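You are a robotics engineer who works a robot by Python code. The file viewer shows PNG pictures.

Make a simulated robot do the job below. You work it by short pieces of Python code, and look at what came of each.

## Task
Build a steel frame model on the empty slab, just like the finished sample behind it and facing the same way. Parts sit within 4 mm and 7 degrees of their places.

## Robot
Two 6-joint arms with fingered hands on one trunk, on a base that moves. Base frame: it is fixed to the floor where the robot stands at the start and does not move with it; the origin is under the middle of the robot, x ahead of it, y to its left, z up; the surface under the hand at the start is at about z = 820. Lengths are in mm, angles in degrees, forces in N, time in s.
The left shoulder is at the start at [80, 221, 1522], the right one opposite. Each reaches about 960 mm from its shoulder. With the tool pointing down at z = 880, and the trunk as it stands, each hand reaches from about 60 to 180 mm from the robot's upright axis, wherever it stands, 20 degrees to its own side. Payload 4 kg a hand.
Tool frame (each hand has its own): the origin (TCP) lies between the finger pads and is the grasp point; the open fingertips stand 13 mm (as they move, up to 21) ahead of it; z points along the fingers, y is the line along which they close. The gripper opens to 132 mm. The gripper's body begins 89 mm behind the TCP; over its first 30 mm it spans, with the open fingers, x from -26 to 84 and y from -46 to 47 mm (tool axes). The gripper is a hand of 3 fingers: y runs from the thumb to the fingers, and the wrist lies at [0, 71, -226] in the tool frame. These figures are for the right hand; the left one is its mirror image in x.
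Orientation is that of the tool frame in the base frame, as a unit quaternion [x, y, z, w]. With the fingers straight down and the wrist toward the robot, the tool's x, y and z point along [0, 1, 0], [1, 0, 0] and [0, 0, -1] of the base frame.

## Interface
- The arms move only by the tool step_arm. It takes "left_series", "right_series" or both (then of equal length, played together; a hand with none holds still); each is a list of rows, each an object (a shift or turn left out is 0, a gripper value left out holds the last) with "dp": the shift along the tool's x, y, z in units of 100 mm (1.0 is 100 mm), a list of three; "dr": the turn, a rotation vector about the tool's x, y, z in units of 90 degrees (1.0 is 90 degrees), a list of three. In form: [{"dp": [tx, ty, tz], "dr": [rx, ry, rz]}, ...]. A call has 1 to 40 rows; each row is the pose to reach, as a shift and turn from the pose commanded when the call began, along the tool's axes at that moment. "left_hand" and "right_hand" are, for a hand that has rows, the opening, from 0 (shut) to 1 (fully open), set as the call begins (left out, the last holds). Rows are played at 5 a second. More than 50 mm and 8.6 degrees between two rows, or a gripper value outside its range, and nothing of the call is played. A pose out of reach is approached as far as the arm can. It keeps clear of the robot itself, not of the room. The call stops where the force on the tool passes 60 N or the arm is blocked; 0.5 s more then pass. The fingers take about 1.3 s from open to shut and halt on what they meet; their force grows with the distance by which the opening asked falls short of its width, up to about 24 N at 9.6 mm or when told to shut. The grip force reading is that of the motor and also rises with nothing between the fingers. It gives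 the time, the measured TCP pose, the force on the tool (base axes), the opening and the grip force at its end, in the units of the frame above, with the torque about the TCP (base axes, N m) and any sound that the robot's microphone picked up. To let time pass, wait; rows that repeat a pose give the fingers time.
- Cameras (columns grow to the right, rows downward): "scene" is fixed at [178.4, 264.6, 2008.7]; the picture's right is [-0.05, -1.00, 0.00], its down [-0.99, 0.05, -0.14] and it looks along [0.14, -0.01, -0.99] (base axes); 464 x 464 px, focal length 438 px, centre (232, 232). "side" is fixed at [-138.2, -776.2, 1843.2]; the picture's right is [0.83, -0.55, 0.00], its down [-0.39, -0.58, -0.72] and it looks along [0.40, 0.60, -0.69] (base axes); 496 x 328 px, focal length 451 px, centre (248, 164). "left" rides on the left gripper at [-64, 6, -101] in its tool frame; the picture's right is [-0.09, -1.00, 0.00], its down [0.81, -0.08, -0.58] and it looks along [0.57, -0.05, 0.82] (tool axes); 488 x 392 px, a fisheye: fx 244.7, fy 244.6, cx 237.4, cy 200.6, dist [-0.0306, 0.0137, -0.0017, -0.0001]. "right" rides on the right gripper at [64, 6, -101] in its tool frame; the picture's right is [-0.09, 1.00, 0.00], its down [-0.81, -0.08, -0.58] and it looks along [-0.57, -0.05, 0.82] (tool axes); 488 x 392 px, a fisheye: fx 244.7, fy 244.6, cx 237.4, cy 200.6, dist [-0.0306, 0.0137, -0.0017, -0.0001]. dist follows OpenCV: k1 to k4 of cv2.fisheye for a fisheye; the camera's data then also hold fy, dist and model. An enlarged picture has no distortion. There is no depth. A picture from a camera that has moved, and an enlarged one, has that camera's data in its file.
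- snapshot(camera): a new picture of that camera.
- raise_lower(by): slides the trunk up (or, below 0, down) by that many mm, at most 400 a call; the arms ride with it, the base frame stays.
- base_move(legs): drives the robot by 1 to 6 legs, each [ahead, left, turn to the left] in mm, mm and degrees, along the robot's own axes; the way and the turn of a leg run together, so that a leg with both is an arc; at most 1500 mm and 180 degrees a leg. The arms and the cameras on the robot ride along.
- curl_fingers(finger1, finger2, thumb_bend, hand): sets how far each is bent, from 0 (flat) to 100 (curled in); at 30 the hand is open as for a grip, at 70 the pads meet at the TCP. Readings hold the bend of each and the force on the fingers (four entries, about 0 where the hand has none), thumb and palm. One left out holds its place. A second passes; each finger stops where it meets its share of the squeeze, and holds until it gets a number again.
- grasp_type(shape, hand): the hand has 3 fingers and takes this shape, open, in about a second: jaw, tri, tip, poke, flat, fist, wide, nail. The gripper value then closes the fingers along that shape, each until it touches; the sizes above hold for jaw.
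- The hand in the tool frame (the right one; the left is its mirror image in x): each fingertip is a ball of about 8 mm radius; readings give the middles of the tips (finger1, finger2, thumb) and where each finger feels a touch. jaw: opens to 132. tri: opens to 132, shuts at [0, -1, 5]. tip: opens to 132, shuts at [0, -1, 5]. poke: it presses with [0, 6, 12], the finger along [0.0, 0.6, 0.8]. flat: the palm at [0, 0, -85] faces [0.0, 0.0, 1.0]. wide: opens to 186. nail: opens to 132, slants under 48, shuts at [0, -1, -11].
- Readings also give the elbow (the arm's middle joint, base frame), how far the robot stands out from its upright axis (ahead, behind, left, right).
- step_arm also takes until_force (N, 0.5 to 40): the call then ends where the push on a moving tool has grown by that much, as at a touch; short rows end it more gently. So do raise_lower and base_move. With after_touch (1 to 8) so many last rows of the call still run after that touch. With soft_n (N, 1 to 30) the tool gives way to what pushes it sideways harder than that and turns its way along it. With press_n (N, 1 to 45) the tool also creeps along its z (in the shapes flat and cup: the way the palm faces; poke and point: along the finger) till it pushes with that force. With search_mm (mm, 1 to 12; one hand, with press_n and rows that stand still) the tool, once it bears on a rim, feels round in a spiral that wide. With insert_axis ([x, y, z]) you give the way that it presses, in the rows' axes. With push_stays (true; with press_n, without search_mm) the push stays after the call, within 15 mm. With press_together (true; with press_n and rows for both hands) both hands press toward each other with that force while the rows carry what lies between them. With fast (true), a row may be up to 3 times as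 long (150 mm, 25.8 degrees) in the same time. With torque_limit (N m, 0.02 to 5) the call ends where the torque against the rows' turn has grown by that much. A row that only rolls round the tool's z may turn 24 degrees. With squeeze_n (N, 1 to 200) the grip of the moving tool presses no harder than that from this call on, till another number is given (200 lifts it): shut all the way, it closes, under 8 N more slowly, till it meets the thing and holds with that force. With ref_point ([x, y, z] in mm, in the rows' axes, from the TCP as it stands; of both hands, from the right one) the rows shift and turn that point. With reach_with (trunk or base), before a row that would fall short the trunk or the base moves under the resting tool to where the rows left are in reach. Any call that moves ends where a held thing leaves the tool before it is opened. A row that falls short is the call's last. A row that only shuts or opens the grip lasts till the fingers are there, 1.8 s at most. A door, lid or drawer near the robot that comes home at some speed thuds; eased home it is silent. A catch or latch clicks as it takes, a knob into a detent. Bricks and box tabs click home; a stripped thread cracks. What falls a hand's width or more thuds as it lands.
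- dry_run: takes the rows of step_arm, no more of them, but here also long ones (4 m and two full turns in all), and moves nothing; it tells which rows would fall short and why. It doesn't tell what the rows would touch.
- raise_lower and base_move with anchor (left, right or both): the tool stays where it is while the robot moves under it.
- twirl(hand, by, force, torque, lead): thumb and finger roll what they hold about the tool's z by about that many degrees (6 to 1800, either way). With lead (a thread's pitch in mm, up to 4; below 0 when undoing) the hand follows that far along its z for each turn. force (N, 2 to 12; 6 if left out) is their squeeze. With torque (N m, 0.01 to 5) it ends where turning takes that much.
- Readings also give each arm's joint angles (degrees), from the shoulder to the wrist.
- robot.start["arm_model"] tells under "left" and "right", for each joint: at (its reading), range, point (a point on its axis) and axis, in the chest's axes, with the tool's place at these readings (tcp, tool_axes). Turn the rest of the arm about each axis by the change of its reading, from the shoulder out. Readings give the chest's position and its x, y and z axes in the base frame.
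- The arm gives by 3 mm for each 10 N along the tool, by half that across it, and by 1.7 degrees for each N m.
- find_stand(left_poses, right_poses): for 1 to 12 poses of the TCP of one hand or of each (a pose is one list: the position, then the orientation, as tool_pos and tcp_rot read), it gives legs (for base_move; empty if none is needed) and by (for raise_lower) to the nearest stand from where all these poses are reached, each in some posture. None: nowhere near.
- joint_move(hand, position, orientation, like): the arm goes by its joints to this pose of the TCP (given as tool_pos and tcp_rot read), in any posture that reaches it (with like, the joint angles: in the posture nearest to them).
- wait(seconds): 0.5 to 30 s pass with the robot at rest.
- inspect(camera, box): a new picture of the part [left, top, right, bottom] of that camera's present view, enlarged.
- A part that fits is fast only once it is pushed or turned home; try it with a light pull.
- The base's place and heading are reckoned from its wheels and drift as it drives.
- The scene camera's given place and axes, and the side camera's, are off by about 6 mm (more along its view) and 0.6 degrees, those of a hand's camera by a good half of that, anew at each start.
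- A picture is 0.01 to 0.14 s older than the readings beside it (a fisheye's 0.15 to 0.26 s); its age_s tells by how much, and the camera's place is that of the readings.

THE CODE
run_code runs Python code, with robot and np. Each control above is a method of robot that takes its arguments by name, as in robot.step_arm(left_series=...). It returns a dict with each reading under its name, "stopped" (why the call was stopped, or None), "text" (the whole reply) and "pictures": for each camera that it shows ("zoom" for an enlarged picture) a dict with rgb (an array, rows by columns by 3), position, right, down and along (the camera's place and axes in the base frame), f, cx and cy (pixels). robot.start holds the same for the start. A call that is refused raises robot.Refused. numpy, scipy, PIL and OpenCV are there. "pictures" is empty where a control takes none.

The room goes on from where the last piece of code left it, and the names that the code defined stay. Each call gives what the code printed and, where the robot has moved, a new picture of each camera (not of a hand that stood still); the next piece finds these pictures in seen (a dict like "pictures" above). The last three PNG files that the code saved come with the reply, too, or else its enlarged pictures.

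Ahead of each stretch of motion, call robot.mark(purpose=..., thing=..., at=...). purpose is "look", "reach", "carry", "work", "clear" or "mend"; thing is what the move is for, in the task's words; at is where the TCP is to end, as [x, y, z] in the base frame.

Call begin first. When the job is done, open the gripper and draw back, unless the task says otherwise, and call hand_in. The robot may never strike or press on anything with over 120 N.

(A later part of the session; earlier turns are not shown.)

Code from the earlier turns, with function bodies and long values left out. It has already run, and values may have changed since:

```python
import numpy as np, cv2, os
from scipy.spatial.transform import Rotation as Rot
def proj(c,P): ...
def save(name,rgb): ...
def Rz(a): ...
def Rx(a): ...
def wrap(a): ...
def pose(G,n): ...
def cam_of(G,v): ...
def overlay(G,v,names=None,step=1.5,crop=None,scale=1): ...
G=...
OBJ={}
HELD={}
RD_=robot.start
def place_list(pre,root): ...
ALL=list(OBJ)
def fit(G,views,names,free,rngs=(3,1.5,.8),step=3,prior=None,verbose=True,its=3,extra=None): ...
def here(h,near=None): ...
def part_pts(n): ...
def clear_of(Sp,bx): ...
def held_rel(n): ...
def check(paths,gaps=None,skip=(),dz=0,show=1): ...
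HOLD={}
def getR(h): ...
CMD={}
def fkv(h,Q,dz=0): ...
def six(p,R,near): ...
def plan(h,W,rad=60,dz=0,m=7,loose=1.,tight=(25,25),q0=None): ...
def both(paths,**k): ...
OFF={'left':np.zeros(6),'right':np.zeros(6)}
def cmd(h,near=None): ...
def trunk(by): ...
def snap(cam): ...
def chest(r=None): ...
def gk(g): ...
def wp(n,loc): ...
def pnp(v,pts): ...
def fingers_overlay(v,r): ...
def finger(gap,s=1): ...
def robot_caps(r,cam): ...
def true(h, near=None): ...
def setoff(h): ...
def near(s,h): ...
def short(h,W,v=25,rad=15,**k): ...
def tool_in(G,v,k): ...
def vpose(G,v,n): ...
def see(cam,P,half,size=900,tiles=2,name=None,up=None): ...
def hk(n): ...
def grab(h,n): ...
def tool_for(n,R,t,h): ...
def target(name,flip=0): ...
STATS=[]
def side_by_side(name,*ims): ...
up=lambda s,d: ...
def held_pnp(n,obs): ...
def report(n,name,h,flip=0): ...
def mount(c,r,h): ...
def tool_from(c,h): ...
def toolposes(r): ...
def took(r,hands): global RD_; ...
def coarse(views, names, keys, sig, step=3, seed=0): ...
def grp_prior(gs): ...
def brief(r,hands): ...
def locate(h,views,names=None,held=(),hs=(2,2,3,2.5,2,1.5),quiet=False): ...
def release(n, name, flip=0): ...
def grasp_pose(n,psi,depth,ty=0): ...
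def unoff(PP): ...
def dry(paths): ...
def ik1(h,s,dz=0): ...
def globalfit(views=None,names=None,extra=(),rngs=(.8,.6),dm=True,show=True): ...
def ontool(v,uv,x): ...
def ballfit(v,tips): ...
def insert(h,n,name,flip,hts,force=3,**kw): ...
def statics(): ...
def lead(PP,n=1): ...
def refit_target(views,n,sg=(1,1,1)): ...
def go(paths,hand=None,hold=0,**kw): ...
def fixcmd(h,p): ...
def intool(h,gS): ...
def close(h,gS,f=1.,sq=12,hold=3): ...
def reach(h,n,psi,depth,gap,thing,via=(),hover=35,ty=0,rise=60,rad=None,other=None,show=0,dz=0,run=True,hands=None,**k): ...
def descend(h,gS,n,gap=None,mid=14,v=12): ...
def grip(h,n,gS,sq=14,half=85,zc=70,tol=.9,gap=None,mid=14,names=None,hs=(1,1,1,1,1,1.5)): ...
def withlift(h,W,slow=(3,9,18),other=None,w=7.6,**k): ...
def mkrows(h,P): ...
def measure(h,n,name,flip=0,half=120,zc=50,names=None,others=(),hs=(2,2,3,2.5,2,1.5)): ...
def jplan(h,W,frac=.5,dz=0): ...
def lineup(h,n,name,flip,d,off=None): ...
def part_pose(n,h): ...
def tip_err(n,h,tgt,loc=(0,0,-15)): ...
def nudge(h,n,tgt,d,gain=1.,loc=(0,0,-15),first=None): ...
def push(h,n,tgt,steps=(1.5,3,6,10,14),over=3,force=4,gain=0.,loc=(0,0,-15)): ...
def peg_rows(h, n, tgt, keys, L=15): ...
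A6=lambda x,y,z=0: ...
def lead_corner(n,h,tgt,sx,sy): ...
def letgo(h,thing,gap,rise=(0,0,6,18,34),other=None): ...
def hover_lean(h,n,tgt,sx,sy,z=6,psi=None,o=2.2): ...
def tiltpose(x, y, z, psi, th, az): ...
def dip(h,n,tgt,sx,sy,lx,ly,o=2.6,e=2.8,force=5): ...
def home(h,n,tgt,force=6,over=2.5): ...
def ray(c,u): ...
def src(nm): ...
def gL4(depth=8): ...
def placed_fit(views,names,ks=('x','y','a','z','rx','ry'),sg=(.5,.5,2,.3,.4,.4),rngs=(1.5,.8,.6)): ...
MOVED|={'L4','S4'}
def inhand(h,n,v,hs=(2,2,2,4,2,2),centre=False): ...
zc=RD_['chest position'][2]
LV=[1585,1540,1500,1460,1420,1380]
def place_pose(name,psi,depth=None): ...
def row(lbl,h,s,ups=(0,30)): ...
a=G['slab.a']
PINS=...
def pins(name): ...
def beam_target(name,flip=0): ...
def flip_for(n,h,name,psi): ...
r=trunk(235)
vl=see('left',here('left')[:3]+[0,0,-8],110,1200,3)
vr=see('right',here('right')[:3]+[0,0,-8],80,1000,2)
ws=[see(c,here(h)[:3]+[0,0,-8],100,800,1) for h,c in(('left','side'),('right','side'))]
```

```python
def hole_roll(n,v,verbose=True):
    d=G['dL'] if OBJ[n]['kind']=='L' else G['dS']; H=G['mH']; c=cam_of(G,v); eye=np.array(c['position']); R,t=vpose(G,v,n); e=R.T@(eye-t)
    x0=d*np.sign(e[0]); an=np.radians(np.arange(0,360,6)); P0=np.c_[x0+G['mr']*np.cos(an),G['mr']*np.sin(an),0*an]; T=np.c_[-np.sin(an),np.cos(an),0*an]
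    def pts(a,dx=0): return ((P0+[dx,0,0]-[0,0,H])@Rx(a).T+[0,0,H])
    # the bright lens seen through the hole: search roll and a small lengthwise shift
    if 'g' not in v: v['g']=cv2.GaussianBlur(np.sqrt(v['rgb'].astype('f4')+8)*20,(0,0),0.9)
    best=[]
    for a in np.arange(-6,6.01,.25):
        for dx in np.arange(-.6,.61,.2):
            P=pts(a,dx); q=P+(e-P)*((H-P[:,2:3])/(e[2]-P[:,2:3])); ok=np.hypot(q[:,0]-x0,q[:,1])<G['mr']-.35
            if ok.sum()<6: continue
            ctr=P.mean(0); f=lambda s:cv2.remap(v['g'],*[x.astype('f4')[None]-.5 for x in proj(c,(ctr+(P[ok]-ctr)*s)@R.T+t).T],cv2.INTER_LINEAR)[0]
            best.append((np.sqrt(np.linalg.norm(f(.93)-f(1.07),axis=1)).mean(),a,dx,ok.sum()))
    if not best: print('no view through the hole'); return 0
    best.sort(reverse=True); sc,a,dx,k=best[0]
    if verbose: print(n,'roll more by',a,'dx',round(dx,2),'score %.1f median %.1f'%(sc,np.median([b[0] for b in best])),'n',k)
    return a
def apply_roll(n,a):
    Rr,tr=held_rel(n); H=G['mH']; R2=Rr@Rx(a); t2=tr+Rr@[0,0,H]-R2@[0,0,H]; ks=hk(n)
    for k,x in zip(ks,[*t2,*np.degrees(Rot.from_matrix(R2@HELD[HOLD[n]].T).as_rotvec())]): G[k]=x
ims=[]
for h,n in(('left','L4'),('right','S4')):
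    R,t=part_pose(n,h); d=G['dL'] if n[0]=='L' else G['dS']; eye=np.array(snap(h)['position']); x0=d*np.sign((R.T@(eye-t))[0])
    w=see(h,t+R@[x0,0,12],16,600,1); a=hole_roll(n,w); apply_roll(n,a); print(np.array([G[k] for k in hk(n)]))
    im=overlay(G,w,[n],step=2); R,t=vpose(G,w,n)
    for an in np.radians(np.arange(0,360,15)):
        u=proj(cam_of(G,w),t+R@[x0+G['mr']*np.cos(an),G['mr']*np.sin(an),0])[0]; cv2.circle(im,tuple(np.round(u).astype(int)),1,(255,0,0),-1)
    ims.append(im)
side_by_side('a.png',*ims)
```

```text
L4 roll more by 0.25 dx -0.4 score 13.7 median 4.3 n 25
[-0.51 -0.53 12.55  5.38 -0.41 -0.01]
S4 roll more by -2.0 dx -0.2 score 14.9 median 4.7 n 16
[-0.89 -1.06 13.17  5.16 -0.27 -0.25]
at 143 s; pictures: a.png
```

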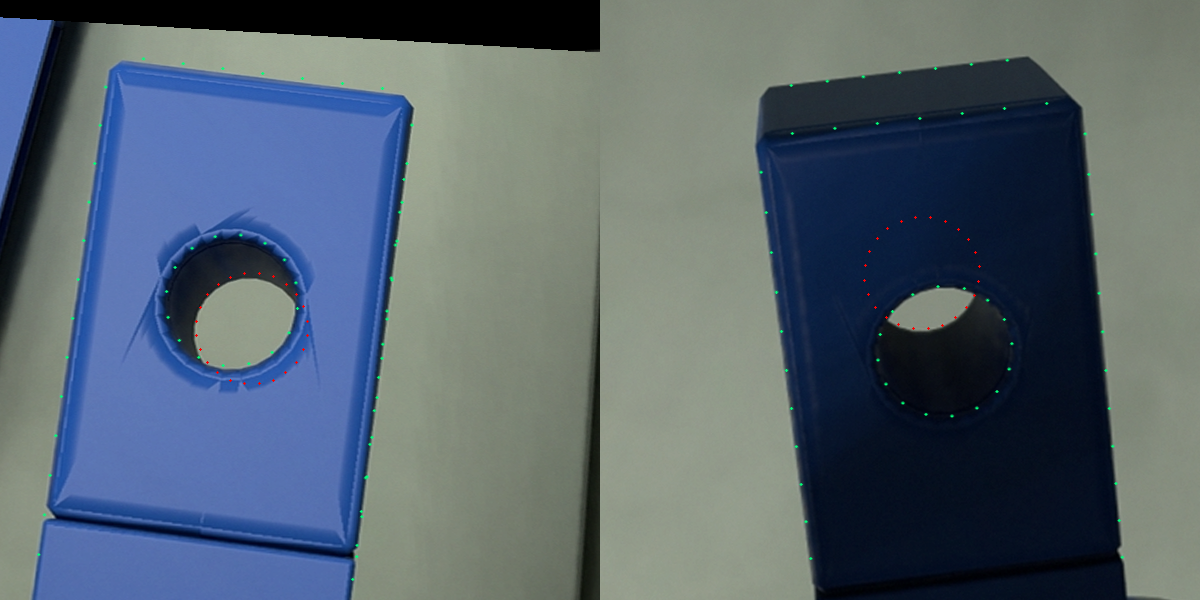

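```python
def placed(): return [n for n in ALL if n[:2]=='p_']
def hole_err(n,h,name):
    R,t=part_pose(n,h); d=G['dL'] if OBJ[n]['kind']=='L' else G['dS']; p=pins(name); A=Rz(G['slab.a']); E=[]
    for s in(1,-1):
        x=t+R@[s*d,0,0]; q=p[np.linalg.norm(p-x,axis=1).argmin()]; E.append(np.r_[(A.T@(x-q))[:2],x[2]-target(name)[1][2]])
    print('hole bottoms vs pins (slab axes, height over the seat)',E[0],E[1],'lean',np.degrees((A.T@R[:,2])[:2])); return np.array(E)
def bmeasure(h,n,name,half=150,roll=False,pics=True,refit=False):
    t=target(name)[1]; v=see(h,t+[0,0,-15],half,1300,3)
    locate(h,[v],names=['slab']+[p for p in placed() if p[2] in 'ro'],quiet=True)
    ks=hk(n); pr={k:(G[k],s) for k,s in zip(ks,(1,1,.3,.02,.3,1))}
    coarse([v],[n],ks,(1,1,.3,.1,.3,.5),step=2); G[ks[3]]=pr[ks[3]][0]; fit(G,[v],[n],ks,rngs=(1,.6,.5),step=1.5,prior=pr,verbose=False)
    if roll:
        R,t=part_pose(n,h); d=G['dL'] if n[0]=='L' else G['dS']; eye=np.array(snap(h)['position']); x0=d*np.sign((R.T@(eye-t))[0]); apply_roll(n,hole_roll(n,see(h,t+R@[x0,0,12],16,600,1)))
    print('held',np.array([G[k] for k in ks])); E=hole_err(n,h,name)
    if pics: save('a.png',overlay(G,v,['slab',n]+placed(),step=4))
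    return v,E
fl=flip_for('L4','left','1B',192); tgB=beam_target('1B',fl); sT=near(tool_for('L4',*tgB,'left'),'left'); print(fl,sT,ik1('left',sT))
OFF['left']=np.array([2,3.3,-5,0,0,-.2]); c=cmd('left'); hv=up(sT,27)+OFF['left']
D=plan('left',[c,up(hv,35),hv],rad=[30]); PP=both({'left':D}); check(unoff(PP),{'left':9},show=2)
if dry(PP):
    robot.mark(purpose='carry',thing='lower back beam',at=[float(x) for x in sT[:3]]); go(PP,hold=2)
    v,E=bmeasure('left','L4','1B',roll=True)
```

```text
0 [ 367.95  234.92  943.99 -167.7     5.37    0.45] (array([   1.79,  -21.87,    0.  ,  124.61,   -5.96,  -68.54, -168.8 ]), np.float64(3.196959894042834))
 0 | l [ 757  -40 1069 -170    0    0] q[ -24   52   44  -23  -63 -142] m 30   22 wall held   77 wall | arms 41
 2 | l [ 701    0 1059 -170    1    0] q[ -23   38   69  -21  -73 -147] m 25   68 wall held  124 wall | arms 87
 4 | l [ 637   45 1049 -170    2    0] q[ -21   26   88  -19  -80 -151] m 21  118 c10 held  122 c10 | arms 159
 6 | l [ 572   91 1039 -169    3    0] q[ -18   15  103  -17  -83 -154] m 18   87 c10 held   87 c10 | arms 228
 8 | l [ 508  136 1029 -169    3    0] q[ -14    4  115  -15  -85 -158] m 14   98 c10 held   72 c10 | arms 265
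10 | l [ 444  181 1018 -168    4    0] q[  -9   -7  125  -11  -84 -162] m 10   66 p_rBR held   69 p_rBR | arms 302
12 | l [ 380  226 1005 -168    5    0] q[   0  -18  132   -7  -80 -168] m  4   68 p_rBR held   41 p_rBR | arms 302
14 | l [ 368  235  971 -168    5    0] q[   2  -21  129   -6  -73 -169] m  3   56 p_rBR held    7 p_rBR | arms 302
{'left m': (2.5, 13), 'left': (22.0, 'wall', 0), 'arms': (41, 0)}
['every row is in reach']
t147.1 left [ 367.34  234.41  970.6  -167.93    5.35    0.47] F [-0.1, 0.3, -0.9] M [0.0, -0.01, 0.0] gap 9.3 ff [8.6, 8.6, 0.0, 0.0, 15.4, 0.0] tips [[-12.1, 10.8, 4.5], [11.2, 10.6, 4.3], [0.1, -10.9, 3.1]] q [1.3, -21.6, 0.0, 128.8, -6.1, -72.7, -169.0] chest [4.0, 0.4, 1500.4]
fit n 1303 median |e| mm 0.141
left true [ 367.18  234.71  969.87 -167.97    5.27    0.49] corr [-0.27  0.33 -0.76 -0.01 -0.08 -0.04] read-true [ 1.52  0.09 -0.47] cmd-true [ 2.77  3.51 -3.88  0.27  0.1  -0.24]
L4 roll more by 1.0 dx -0.4 score 11.4 median 6.3 n 26
held [-0.41 -0.79 12.89  4.38 -0.47  0.02]
hole bottoms vs pins (slab axes, height over the seat) [-0.16 -0.18 25.53] [-0.94 -0.14 25.49] lean [ 0.9  -0.02]
at 147 s; pictures: scene, left, side, a.png
```

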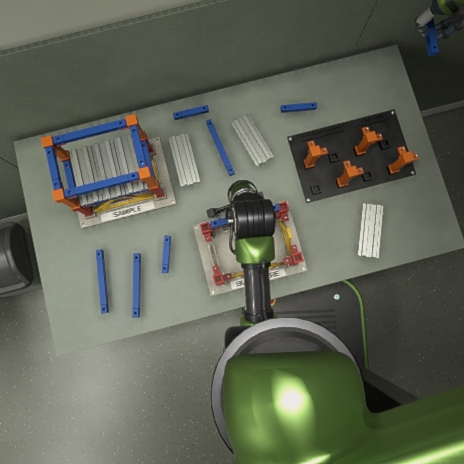

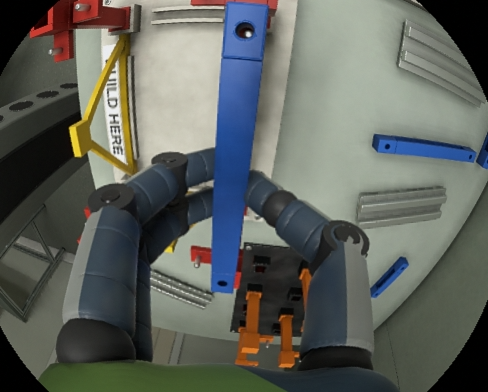

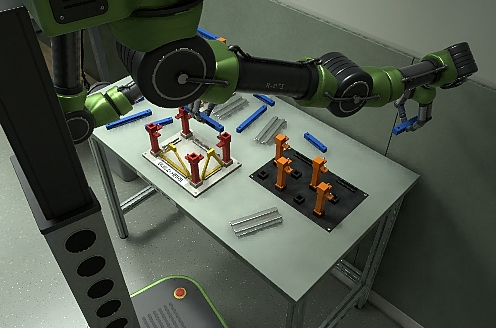

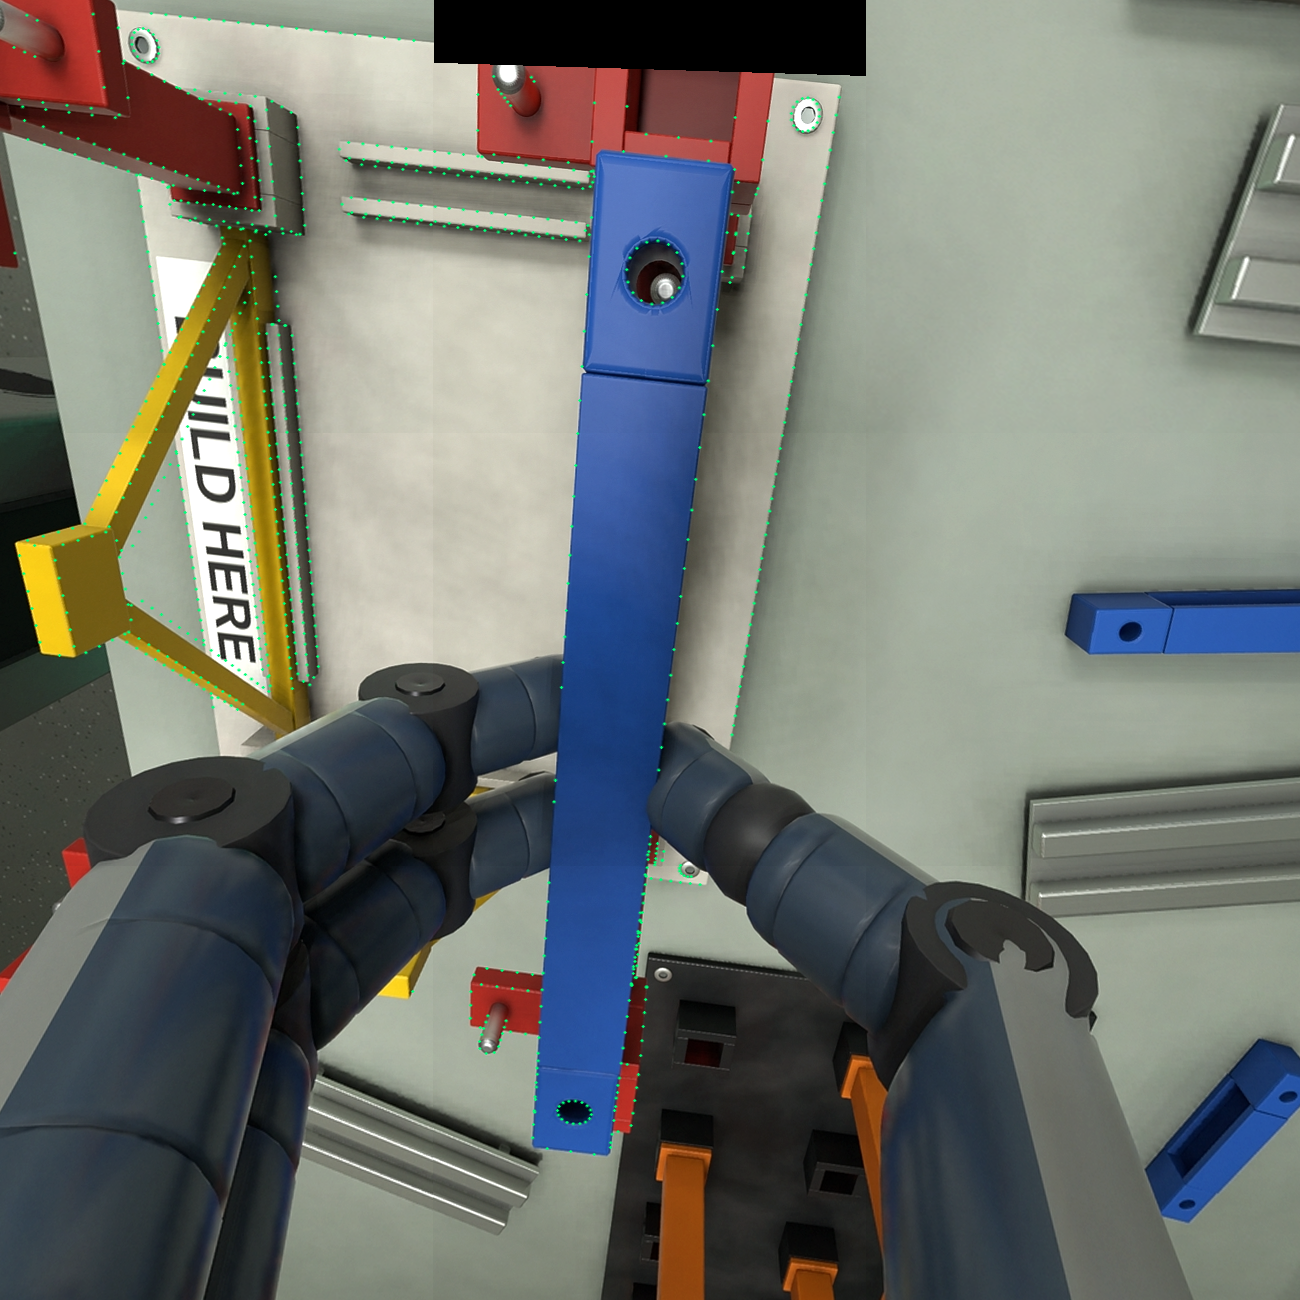

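```python
def bdown(h,n,name,E,hts,force=4,**kw):
    # shift and yaw so that both holes come over their pins, then go down to these heights over the seat
    R,t=part_pose(n,h); A=Rz(G['slab.a']); d=G['dL'] if OBJ[n]['kind']=='L' else G['dS']
    e=E[:,:2]@A[:2,:2].T; m=e.mean(0); nrm=np.array([-R[1,0],R[0,0]]); dy=-np.degrees((e[0]-e[1])@nrm/(2*d)); z=E[:,2].mean()
    c=cmd(h); P=np.array([c+[-m[0],-m[1],x-z,dy,0,0] for x in hts]); print('shift',-m,'yaw %.2f'%dy)
    return go({h:P},until_force=force,**kw)
bdown('left','L4','1B',E,[21,14,10,5,0,-2])
v,E=bmeasure('left','L4','1B',roll=False)
```

```text
shift [0.5  0.28] yaw 0.30
t149.1 left [ 367.61  235.55  944.85 -167.4     5.31    0.51] F [-0.9, 0.1, 0.6] M [-0.04, -0.01, 0.04] gap 9.1 ff [9.7, 8.9, 0.1, 0.1, 16.9, 0.0] tips [[-12.1, 10.8, 4.5], [11.2, 10.6, 4.3], [0.1, -10.9, 3.1]] q [1.2, -22.1, 0.0, 125.0, -6.6, -68.7, -168.0] chest [4.2, 0.5, 1500.3]
  >> stopped in row 6 (left hand): the force on the tool changed by as much as was asked; the commanded pose now lies on the row's line, as far along as the tool got []
fit n 1251 median |e| mm 0.151
left true [ 367.6   235.01  945.56 -167.47    5.29    0.44] corr [ 0.06 -0.65  0.8   0.07 -0.01 -0.07] read-true [ 0.4  -0.21 -0.46] cmd-true [ 2.85  3.49 -3.92  0.07  0.08 -0.19]
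held [-0.46 -0.76 12.9   4.38 -0.52  0.12]
hole bottoms vs pins (slab axes, height over the seat) [-0.22  0.09  1.35] [-0.01  0.13  1.05] lean [ 0.92 -0.11]
at 149 s; pictures: scene, left, side, a.png
```

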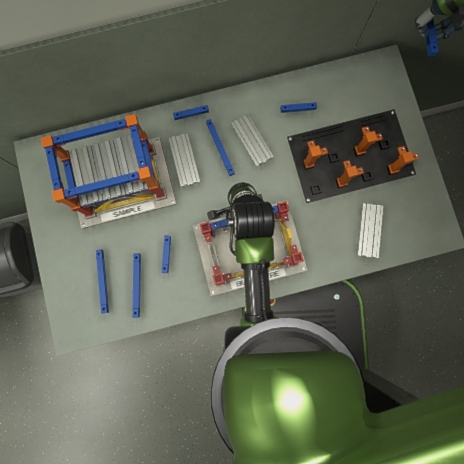

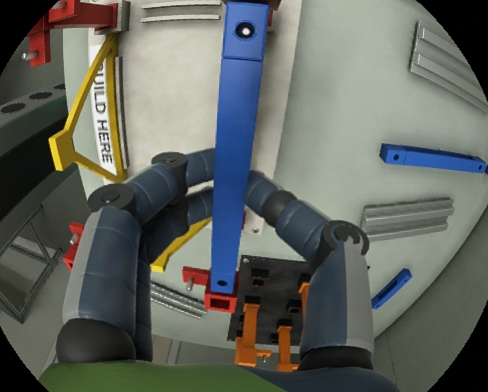

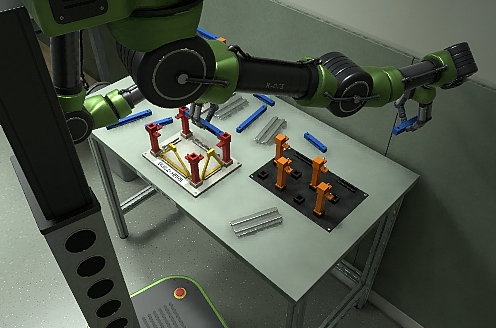

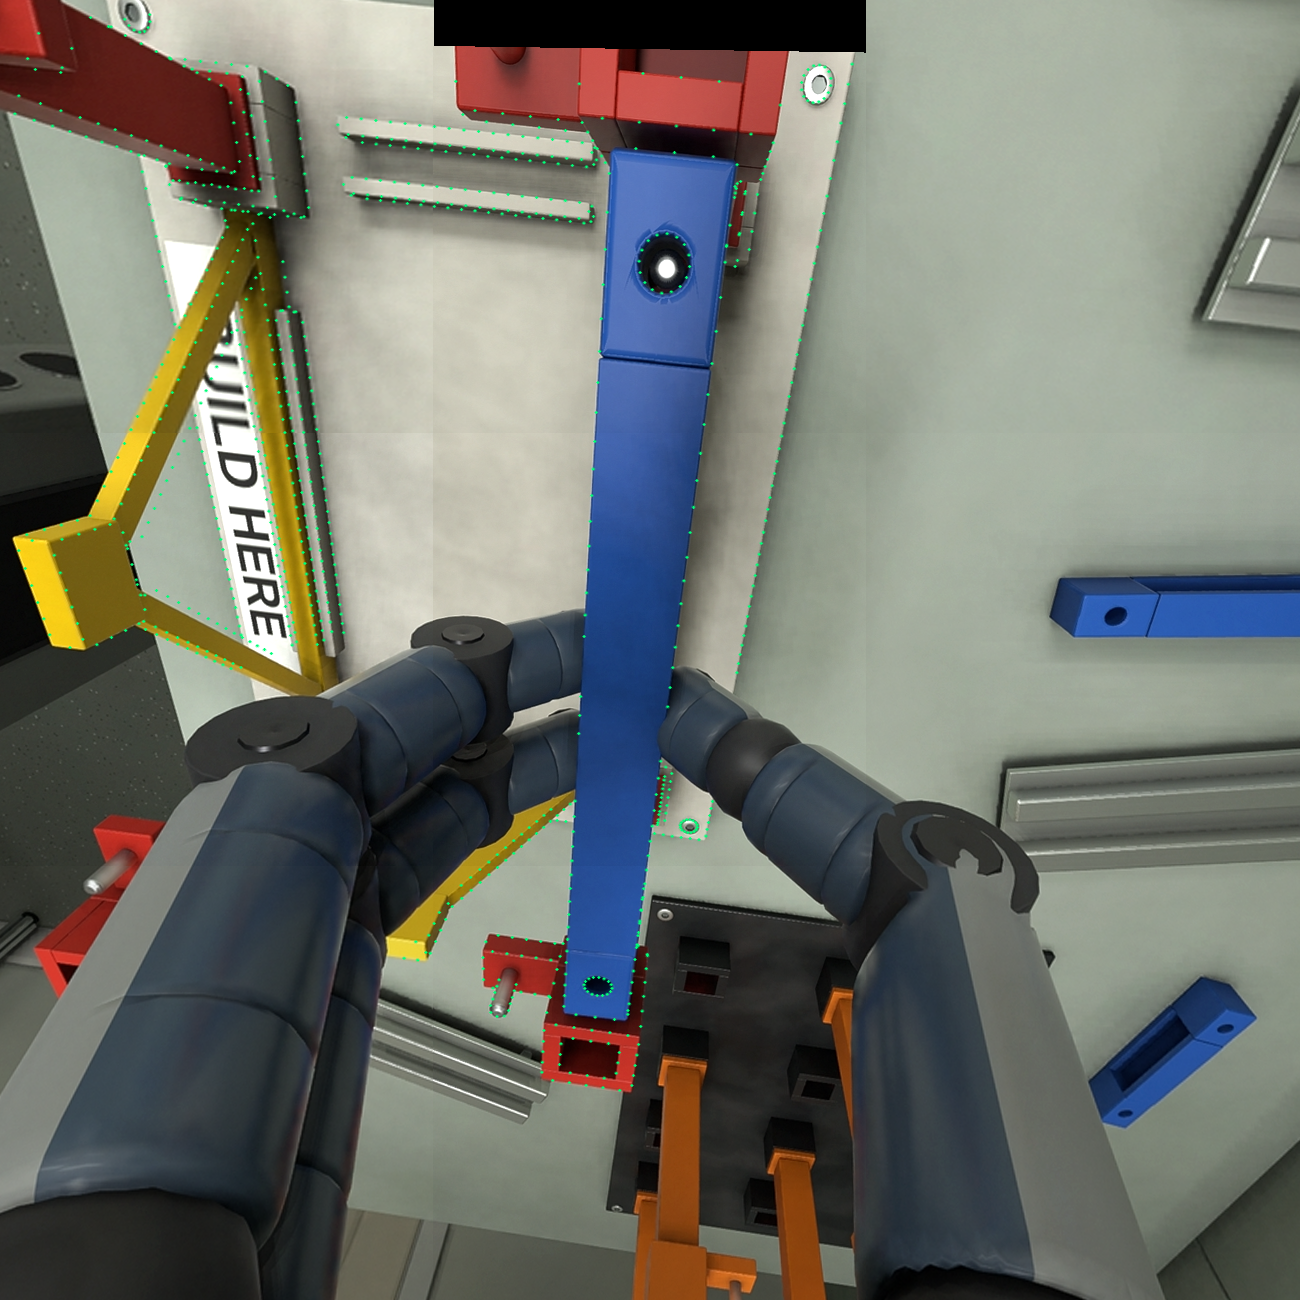

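```python
release('L4','1B',fl)
class risen:
    def __init__(s,h,d=34): s.h=h; s.d=d
    def __enter__(s): s.c=CMD[s.h]; CMD[s.h]=(s.c[0]+[0,0,s.d],s.c[1])
    def __exit__(s,*a): CMD[s.h]=s.c
fr=flip_for('S4','right','1R',282); tgR=beam_target('1R',fr); sR=near(tool_for('S4',*tgR,'right'),'right'); print(fr,sR,ik1('right',sR))
print([ (h,np.round(c[:3]),np.round((c-s)[:3],1)) for h,c,_,s,*_ in STATS if h=='right'][:30])
gL=near(grasp_pose('L3',G['L3.a']+270,5.5),'left')
with risen('left'):
    cL=cmd('left'); cR=cmd('right'); hL=up(gL,32)+OFF['left']; hR=up(sR,27)+np.array([3,1,-4,0,0,0])
    DL=plan('left',[cL,up(cL,10)+A6(60,0),up(hL,40),hL],rad=[40,30]); DR=plan('right',[cR,up(hR,35),hR],rad=[30]); PP=both({'left':DL,'right':DR}); check(unoff(PP),{'left':30,'right':9},show=1)
```

```text
0 [325.78 124.07 944.67 -77.55   5.14   0.17] (array([-49.18,   1.78,   0.  , 102.86,  27.42, -82.84, 128.51]), np.float64(32.16278958518325))
[('right', array([ 656., -146.,  956.]), array([ 3.1,  0.3, -3.5])), ('right', array([ 656., -147.,  913.]), array([ 1.5,  0.9, -3.2])), ('right', array([ 656., -147.,  913.]), array([ 2.5,  1.2, -3.2])), ('right', array([ 654., -147.,  914.]), array([ 3.1,  1.9, -1.9])), ('right', array([ 654., -147.,  914.]), array([ 3. ,  1.9, -1.9])), ('right', array([ 654., -147.,  936.]), array([ 2.2,  2.1, -0.1])), ('right', array([328., 127., 945.]), array([ 3.9,  1.4, -3.7])), ('right', array([330., 126., 919.]), array([ 3.9,  1.4, -3.7])), ('right', array([ 582., -169.,  972.]), array([ 7.4,  0.9, -3.7])), ('right', array([ 585., -169.,  937.]), array([ 6. ,  0.7, -5.9])), ('right', array([ 584., -170.,  935.]), array([ 4.7,  1.5, -3.5])), ('right', array([ 584., -170.,  935.]), array([ 4.7,  1.5, -3.5])), ('right', array([225., 309., 967.]), array([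 4.3,  1.3, -3.4])), ('right', array([225., 309., 967.]), array([ 4.3,  1.3, -3.5])), ('right', array([224., 308., 943.]), array([ 4.7,  0.3, -3.5])), ('right', array([462.,  31., 971.]), array([ 6. ,  0.9, -4.3])), ('right', array([463.,  31., 936.]), array([ 4.5, -0.5, -2.6])), ('right', array([462.,  30., 937.]), array([ 4.6,  0.2, -2. ])), ('right', array([351., 332., 968.]), array([ 3.6,  1.6, -4.2])), ('right', array([350., 333., 943.]), array([ 4. ,  1.3, -3.3])), ('right', array([ 767., -216.,  876.]), array([ 5.9,  1.9, -4.7])), ('right', array([ 769., -216.,  830.]), array([ 4.3,  1.6, -5.4])), ('right', array([ 768., -216.,  832.]), array([ 6. ,  0.9, -2.1]))]
 0 | l [ 377  237  981 -167    5    0] q[   1  -19  129   -6  -76 -169] m  3   22 p_1B | r [ 757 -209 1065  -89    0    0] q[  5  59  30  40 -93  84] m 22   39 wall held   74 wall | arms 302
 1 | l [ 407  243  986 -165    5    1] q[   2  -14  126   -7  -77 -168] m  4   27 p_1B | r [ 737 -189 1060  -88    0   -1] q[  3  52  42  40 -97  89] m 18   53 wall held   90 wall | arms 302
 2 | l [ 442  252  983 -159    5    1] q[   3   -8  120  -10  -79 -162] m 10   46 p_1B | r [ 706 -165 1056  -87    1   -2] q[   1   45   55   40 -101   95] m 14   76 wall held  115 wall | arms 302
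 3 | l [ 459  257  975 -151    6    0] q[   2   -5  116  -14  -80 -155] m 17   54 p_1B | r [ 675 -142 1052  -87    1   -2] q[  -1   39   66   40 -104   99] m 11  101 wall held  112 c12 | arms 302
 4 | l [ 472  260  969 -144    6    0] q[   2   -3  112  -19  -81 -148] m 24   62 p_1B | r [ 643 -119 1049  -87    2   -2] q[  -4   33   75   40 -105  103] m 10  111 c12 held   96 c12 | arms 297
 5 | l [ 483  263  963 -137    6    0] q[   1   -1  109  -23  -82 -140] m 27   70 p_1B | r [ 612  -96 1046  -87    2   -1] q[  -7   28   83   39 -106  106] m  9   93 c12 held   90 c12 | arms 251
 6 | l [ 494  266  958 -129    5   -1] q[   1    1  106  -26  -84 -133] m 29   80 p_1B | r [ 580  -73 1042  -87    3   -1] q[ -10   23   90   39 -105  110] m 10   86 c12 held   85 c12 | arms 207
 7 | l [ 504  268  953 -122    5   -1] q[   0    3  103  -30  -86 -126] m 29   90 p_1B | r [ 549  -50 1038  -87    3    0] q[ -13   19   96   38 -104  113] m 11   85 c12 held   82 c01 | arms 166
 8 | l [ 513  271  948 -115    4    0] q[   0    5  100  -32  -88 -119] m 27   98 L3 | r [ 518  -27 1034  -87    4    0] q[ -17   16  100   36 -103  117] m 12   81 c01 held   77 c01 | arms 131
 9 | l [ 522  273  943 -107    4    0] q[   0    7   96  -35  -91 -112] m 24   93 L3 | r [ 486   -4 1030  -87    4    0] q[ -22   12  104   34 -101  120] m 14   75 c01 held   74 c01 | arms 104
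10 | l [ 531  275  938 -100    3    0] q[  -1    9   92  -36  -94 -105] m 21   89 L3 | r [ 455   19 1026  -86    5    0] q[ -27   10  107   32 -100  123] m 15   79 c01 held   71 c10 | arms 81
11 | l [540 278 933 -93   3  -1] q[ -1  12  88 -38 -97 -98] m 18   84 L3 | r [ 424   42 1022  -85    6    0] q[-32   8 109  31 -99 126] m 16   89 p_rBR held   78 c10 | arms 56
12 | l [550 280 929 -86   2  -1] q[   0   15   83  -38 -100  -92] m 15   79 L3 | r [ 393   66 1018  -83    6    0] q[-37   6 111  29 -97 129] m 18   69 p_rBR held   74 p_rBR | arms 33
13 | l [564 284 923 -78   1  -1] q[   0   19   77  -39 -102  -85] m 13   74 L3 | r [ 363   90 1014  -81    6    0] q[-42   5 112  28 -95 131] m 20   55 p_rBR held   54 p_rBR | arms 10
14 | l [586 289 909 -71   0   0] q[   0   24   66  -38 -102  -76] m 13   60 L3 | r [ 335  115 1003  -78    5    0] q[-47   4 111  28 -92 132] m 23   52 p_rBR held   38 p_rBR | arms -6
15 | l [590 291 879 -69   0   0] q[  0  26  58 -38 -98 -70] m 17   31 L3 | r [322 124 980 -77   5   0] q[-49   3 108  27 -88 131] m 27   32 p_rFR held   15 p_rFR | arms 1
16 | l [591 291 869 -69   0   0] q[  0  27  55 -37 -96 -69] m 19   22 L3 | r [323 124 970 -77   5   0] q[-49   2 107  27 -87 130] m 28   25 p_rFR held    5 p_rFR | arms 5
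{'left m': (3.1, 0), 'left': (21.8, 'p_1B', 0), 'right m': (9.5, 5), 'right': (25.5, 'p_rFR', 16), 'arms': (-6, 14)}
at 149 s; pictures: none, as the robot has not moved
```

```python
with risen('left'):
    cL=cmd('left'); hL=up(gL,32)+OFF['left']
    DL=plan('left',[cL,up(hL,45),hL],rad=[35]); PP=both({'left':DL}); check(unoff(PP),{'left':30},show=2)
letgo('left','lower back beam',30,rise=(0,0,0,6,18,34))
if dry(PP):
    robot.mark(purpose='reach',thing='long beam',at=[float(x) for x in gL[:3]]); go(PP,hold=2)
    vl=see('left',pose(G,'L3')[1],150,1200,3); locate('left',[vl],names=statics()); refit_target([vl],'L3'); intool('left',gL)
    save('a.png',overlay(G,vl,statics(),step=4))
    vS=see('side',[303,222,900],160,1100,2); vS['caps']=[]; placed_fit([vS],['p_1B'],sg=(.5,.5,.5,.5,.5,.3)); save('b.png',overlay(G,vS,placed(),step=6))
```

```text
0 | l [ 372  236  978 -166    5    0] q[   1  -20  129   -8  -75 -167] m  5   21 p_1B | arms 302
 2 | l [ 401  243  970 -153    4    0] q[   0  -16  124  -16  -77 -153] m 15   10 p_1B | arms 302
 4 | l [ 435  252  960 -138    4    0] q[  -1  -10  117  -24  -80 -138] m 18   24 p_1B | arms 302
 6 | l [ 468  260  950 -123    3    0] q[  -2   -4  109  -31  -85 -124] m 24   53 p_1B | arms 302
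 8 | l [ 502  269  940 -108    2    0] q[  -2    3  100  -36  -90 -111] m 25   90 p_1B | arms 302
10 | l [535 277 930 -94   1   0] q[ -1  11  89 -39 -96 -98] m 19   80 L3 | arms 302
12 | l [569 285 920 -79   1   0] q[   0   19   76  -39 -101  -84] m 14   70 L3 | arms 302
14 | l [591 291 879 -69   0   0] q[  0  26  58 -37 -98 -70] m 17   31 L3 | arms 302
15 | l [591 291 869 -69   0   0] q[  0  27  55 -37 -96 -69] m 19   22 L3 | arms 302
{'left m': (5.4, 0), 'left': (9.6, 'p_1B', 2), 'arms': (302, 0)}
t151.8 left [ 366.29  237.2   978.6  -167.35    5.4     0.46] F [0.5, 0.1, -0.3] M [0.0, 0.04, -0.01] gap 30.6 ff [0.0, 0.0, 0.1, 0.0, 0.0, 0.0] tips [[-11.3, 23.0, 6.5], [12.3, 22.1, 4.7], [0.1, -24.4, 4.3]] q [1.4, -21.3, 0.0, 130.1, -6.2, -74.5, -168.9] chest [4.0, 0.4, 1500.4]
['every row is in reach']
t155.5 left [591.32 289.08 868.73 -69.31   0.41  -0.12] F [0.2, -0.6, -0.5] M [0.0, -0.03, -0.04] gap 30.6 ff [0.0, 0.0, 0.0, 0.0, 0.1, 0.0] tips [[-11.3, 23.0, 6.5], [12.3, 22.1, 4.7], [0.1, -24.4, 4.3]] q [0.4, 26.1, 0.0, 56.3, -37.0, -96.7, -69.5] chest [4.9, -0.8, 1499.7]
fit n 1305 median |e| mm 0.154
left true [590.71 288.7  868.98 -69.35   0.3   -0.21] corr [-0.41 -0.45  0.34  0.07  0.12 -0.04] read-true [ 1.79  0.3  -1.58] cmd-true [ 2.75  5.56 -4.35  0.09 -0.22  0.02]
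L3 moved in my model by [-0.02  0.03 -0.  ]
tool off by (tool axes) [ -0.64   1.98 -32.43] [-0.01  0.3  -0.21]
p_1B off (slab axes) [ 0.13 -0.06  0.06] yaw 0.32 tilt [-0.35 -0.05] sd [0.18 0.35 0.06 0.31 0.19 0.06]
at 155 s; pictures: scene, left, side, a.png, b.png
```

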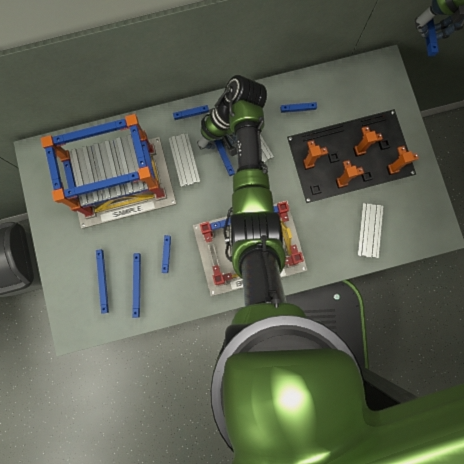

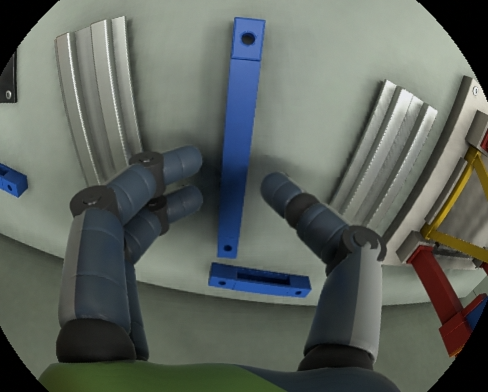

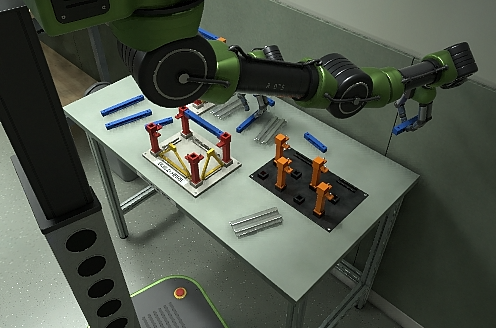

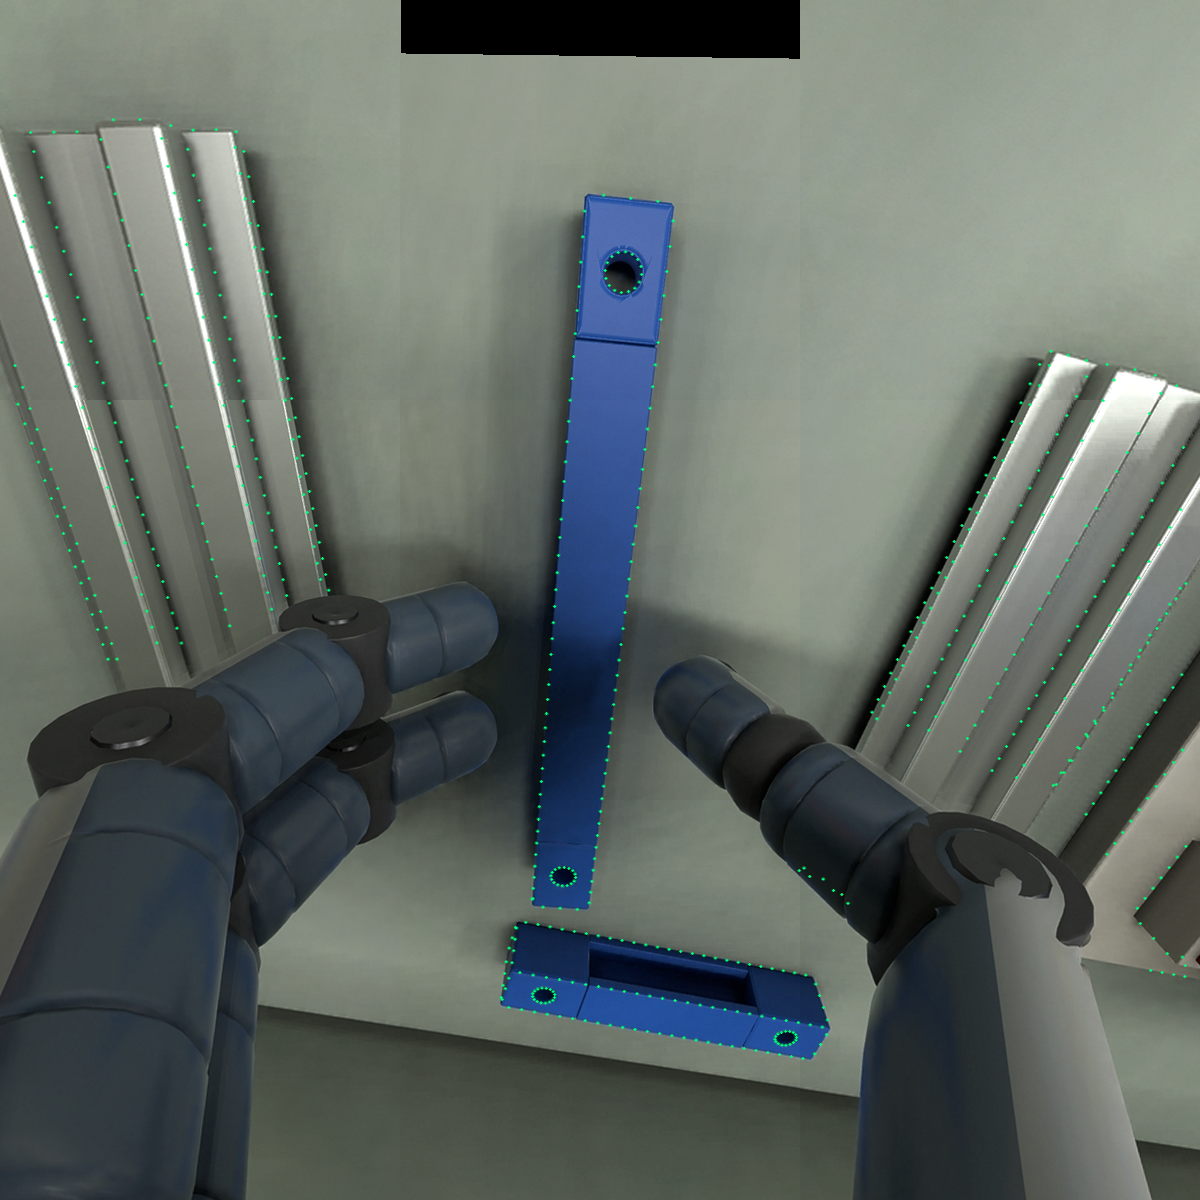

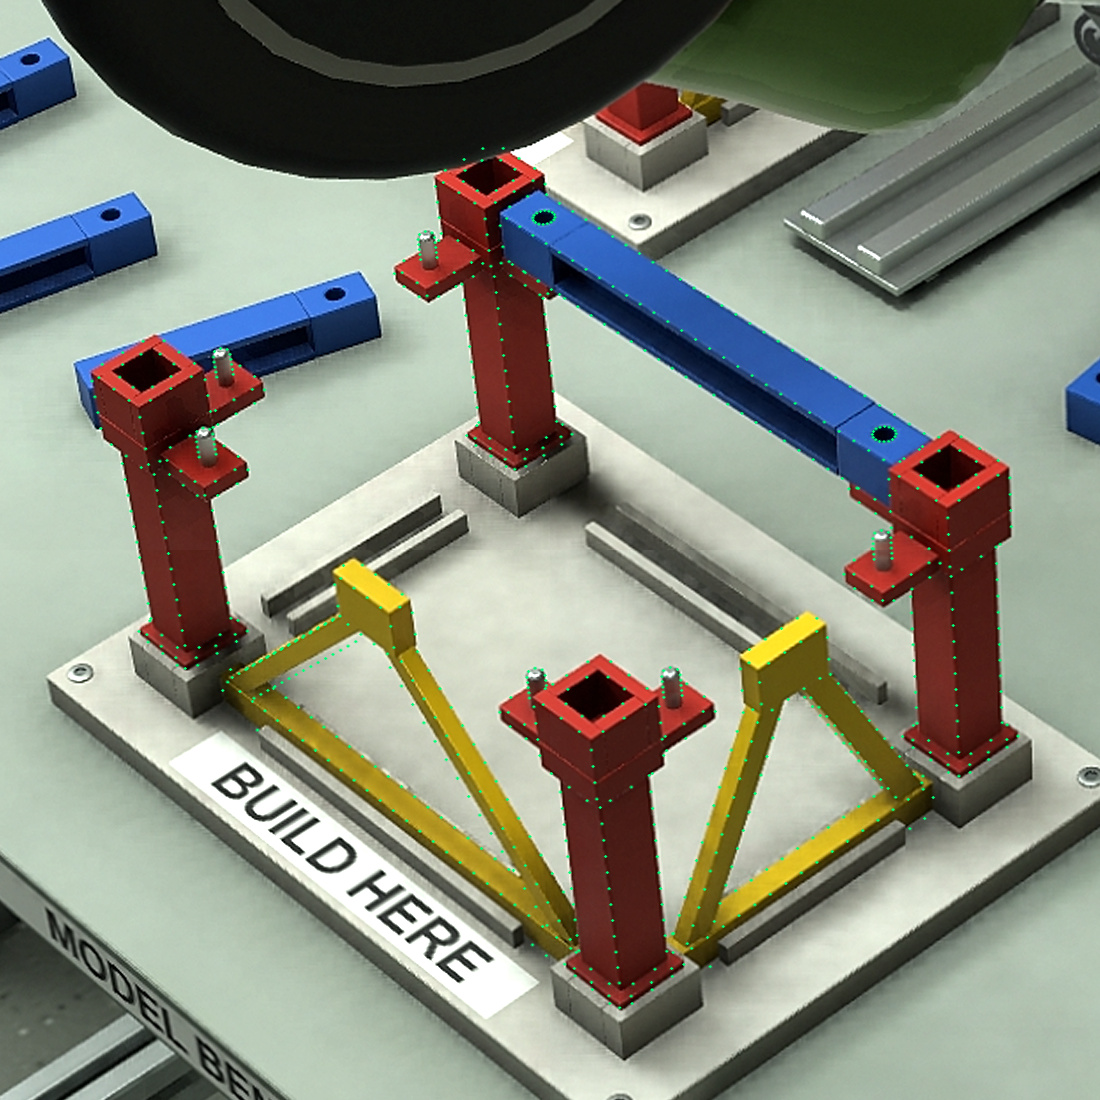

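```python
def bgrip(h,n,g,names=None):
    descend(h,g,n,None,mid=18); P=pose(G,n)[1]
    v=see(h,P,130,1200,3); locate(h,[v],names=names or statics()); e=intool(h,g)
    if np.abs(e).max()>3.5: print('too far off'); return False
    c=cmd(h); s=c.copy()
    if e[2]>1.2 or e[2]<-1.5: s[2]+=e[2]
    go({h:s[None]},hand={h:0},hold=3,squeeze_n=14); MOVED.add(n)
    v=see(h,P,130,1200,3); locate(h,[v],names=[x for x in (names or statics()) if x!=n]); inhand(h,n,v,centre=True)
    save('b.png',overlay(G,v,[n],step=4))
    Rr,tr=held_rel(n); ks=hk(n); x=G[ks[0]]; HELD[HOLD[n]]=np.round(HELD[HOLD[n]])
    for k,val in zip(ks,(x,-.8,12.9,5.,0,0)): G[k]=val
    return RD_[h+'_finger_gap']>5
ok=bgrip('left','L3',gL)
fl=flip_for('L3','left','1F',192); tgB=beam_target('1F',fl); sT=near(tool_for('L3',*tgB,'left'),'left'); print(fl,sT,ik1('left',sT))
c=cmd('left'); OFFT=np.array([2.5,3.3,-4.2,0,0,-.2]); hv=up(sT,27)+OFFT
mid=c.copy(); mid[2]=995; mid[:2]=c[:2]*.7+hv[:2]*.3; mid[3]=c[3]*.7+hv[3]*.3
PP=withlift('left',[up(c,60),mid,up(hv,22),hv],slow=(4,12),rad=[40,70,18]); check(unoff(PP),{'left':9},show=1); dry(PP)
```

```text
{'left m': (18.9, 0), 'left': (3.6, 'table', 4), 'arms': (302, 0)}
t156.9 left [590.25 292.05 836.89 -69.38   0.04   0.09] F [-0.1, 0.9, 0.3] M [0.01, -0.01, 0.01] gap 30.6 ff [0.0, 0.1, 0.1, 0.1, 0.1, 0.0] tips [[-11.3, 23.0, 6.5], [12.3, 22.1, 4.7], [0.1, -24.4, 4.3]] q [0.5, 28.2, 0.0, 47.2, -37.1, -91.0, -65.3] chest [5.1, -0.8, 1499.7]
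fit n 920 median |e| mm 0.132
left true [590.88 290.84 836.96 -69.49   0.06   0.29] corr [ 0.22 -1.19 -0.16  0.05 -0.2  -0.11] read-true [ 0.12 -0.44 -2.36] cmd-true [ 2.48  5.5  -4.75  0.24 -0.28 -0.28]
tool off by (tool axes) [ 0.27  0.04 -0.4 ] [-0.15  0.06  0.29]
t159.2 left [589.96 292.06 837.4  -69.35   0.05   0.09] F [0.2, -0.1, -0.5] M [-0.02, 0.02, -0.04] gap 7.7 ff [7.6, 7.2, 0.0, 0.1, 13.8, 0.1] tips [[-12.4, 10.0, 4.4], [12.7, 12.1, 5.0], [0.3, -11.9, 3.0]] q [0.5, 28.0, 0.0, 47.6, -37.1, -91.2, -65.4] chest [5.3, -0.7, 1499.7]
fit n 659 median |e| mm 0.145
left true [591.6  291.23 835.77 -69.4    0.     0.1 ] corr [ 1.65 -0.87 -1.64  0.05  0.02 -0.05] read-true [-0.9  -0.73 -0.67] cmd-true [ 1.76  5.11 -3.56  0.14 -0.23 -0.08]
in hand [-1.12  0.04 15.7 ]
fit n 381 median |e| mm 0.033
L3 held [-0.31 -0.13 13.51  5.46  0.26  0.18] sd [0.06 0.04 0.17 0.13 0.16 0.02]
180 [ 240.33  207.72  944.37 -167.55    5.      0.  ] (array([ -12.15,  -43.7 ,    0.  ,  135.7 ,  -15.91,  -60.45, -151.42]), np.float64(11.29866949298858))
 0 | l [592 291 840 -69   0   0] q[  0  29  47 -37 -91 -65] m 24    7 table held    6 table | arms 302
 1 | l [592 291 848 -69   0   0] q[  0  28  50 -37 -93 -67] m 22   15 table held   14 table | arms 302
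 2 | l [592 291 858 -69   0   0] q[  0  27  53 -37 -95 -68] m 20   25 table held   24 table | arms 302
 3 | l [586 290 889 -71   0   0] q[  0  24  62 -38 -99 -73] m 16   56 table held   49 S2 | arms 302
 4 | l [565 284 924 -74   0   0] q[   0   19   76  -39 -105  -81] m 10   91 table held   89 table | arms 302
 5 | l [536 277 953 -80   1  -1] q[  -1   14   88  -40 -107  -89] m  8  120 table held   80 p_1B | arms 302
 6 | l [507 270 976 -87   1   0] q[  -2    9  100  -41 -107  -98] m  8  116 p_1B held   52 p_1B | arms 302
 7 | l [481 264 990 -94   2   0] q[  -3    4  108  -40 -106 -105] m  9   93 p_1B held   37 p_1B | arms 302
 8 | l [ 457  258  996 -102    2    0] q[  -4   -1  114  -39 -103 -111] m 12   72 p_1B held   34 p_1B | arms 302
 9 | l [ 433  253  998 -109    2    0] q[  -5   -5  119  -37 -101 -117] m 14   54 p_1B held   36 p_1B | arms 302
10 | l [ 411  248  998 -117    3   -1] q[  -5   -9  123  -35  -97 -122] m 18   41 p_1B held   36 p_1B | arms 302
11 | l [ 389  242  998 -124    3   -1] q[  -6  -13  127  -32  -94 -127] m 20   37 p_1B held   36 p_1B | arms 302
12 | l [ 368  237  997 -132    4   -1] q[  -7  -17  130  -30  -91 -132] m 17   35 p_1B held   34 p_1B | arms 302
13 | l [ 346  231  996 -139    4   -2] q[  -7  -22  133  -27  -87 -137] m 14   35 p_1B held   31 p_rBR | arms 302
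14 | l [ 323  225  996 -147    4   -2] q[  -8  -26  136  -24  -83 -142] m 11   41 p_1B held   30 p_rBR | arms 302
15 | l [ 299  219  993 -154    5   -2] q[ -10  -31  139  -21  -79 -147] m  8   54 p_1B held   38 p_rFL | arms 302
16 | l [ 268  211  987 -162    5   -1] q[ -11  -37  141  -18  -73 -150] m  6   48 p_yF held   25 p_rFL | arms 302
17 | l [ 242  206  981 -167    5    0] q[ -13  -43  142  -16  -67 -152] m  5   40 p_yF held   16 p_rFR | arms 302
18 | l [ 241  206  971 -168    5    0] q[ -13  -43  140  -16  -65 -152] m  7   30 p_yF held    6 p_rFR | arms 302
{'left m': (5.3, 17), 'left': (6.8, 'table', 0), 'arms': (302, 0)}
['every row is in reach']
at 159 s; pictures: scene, left, side, b.png
```

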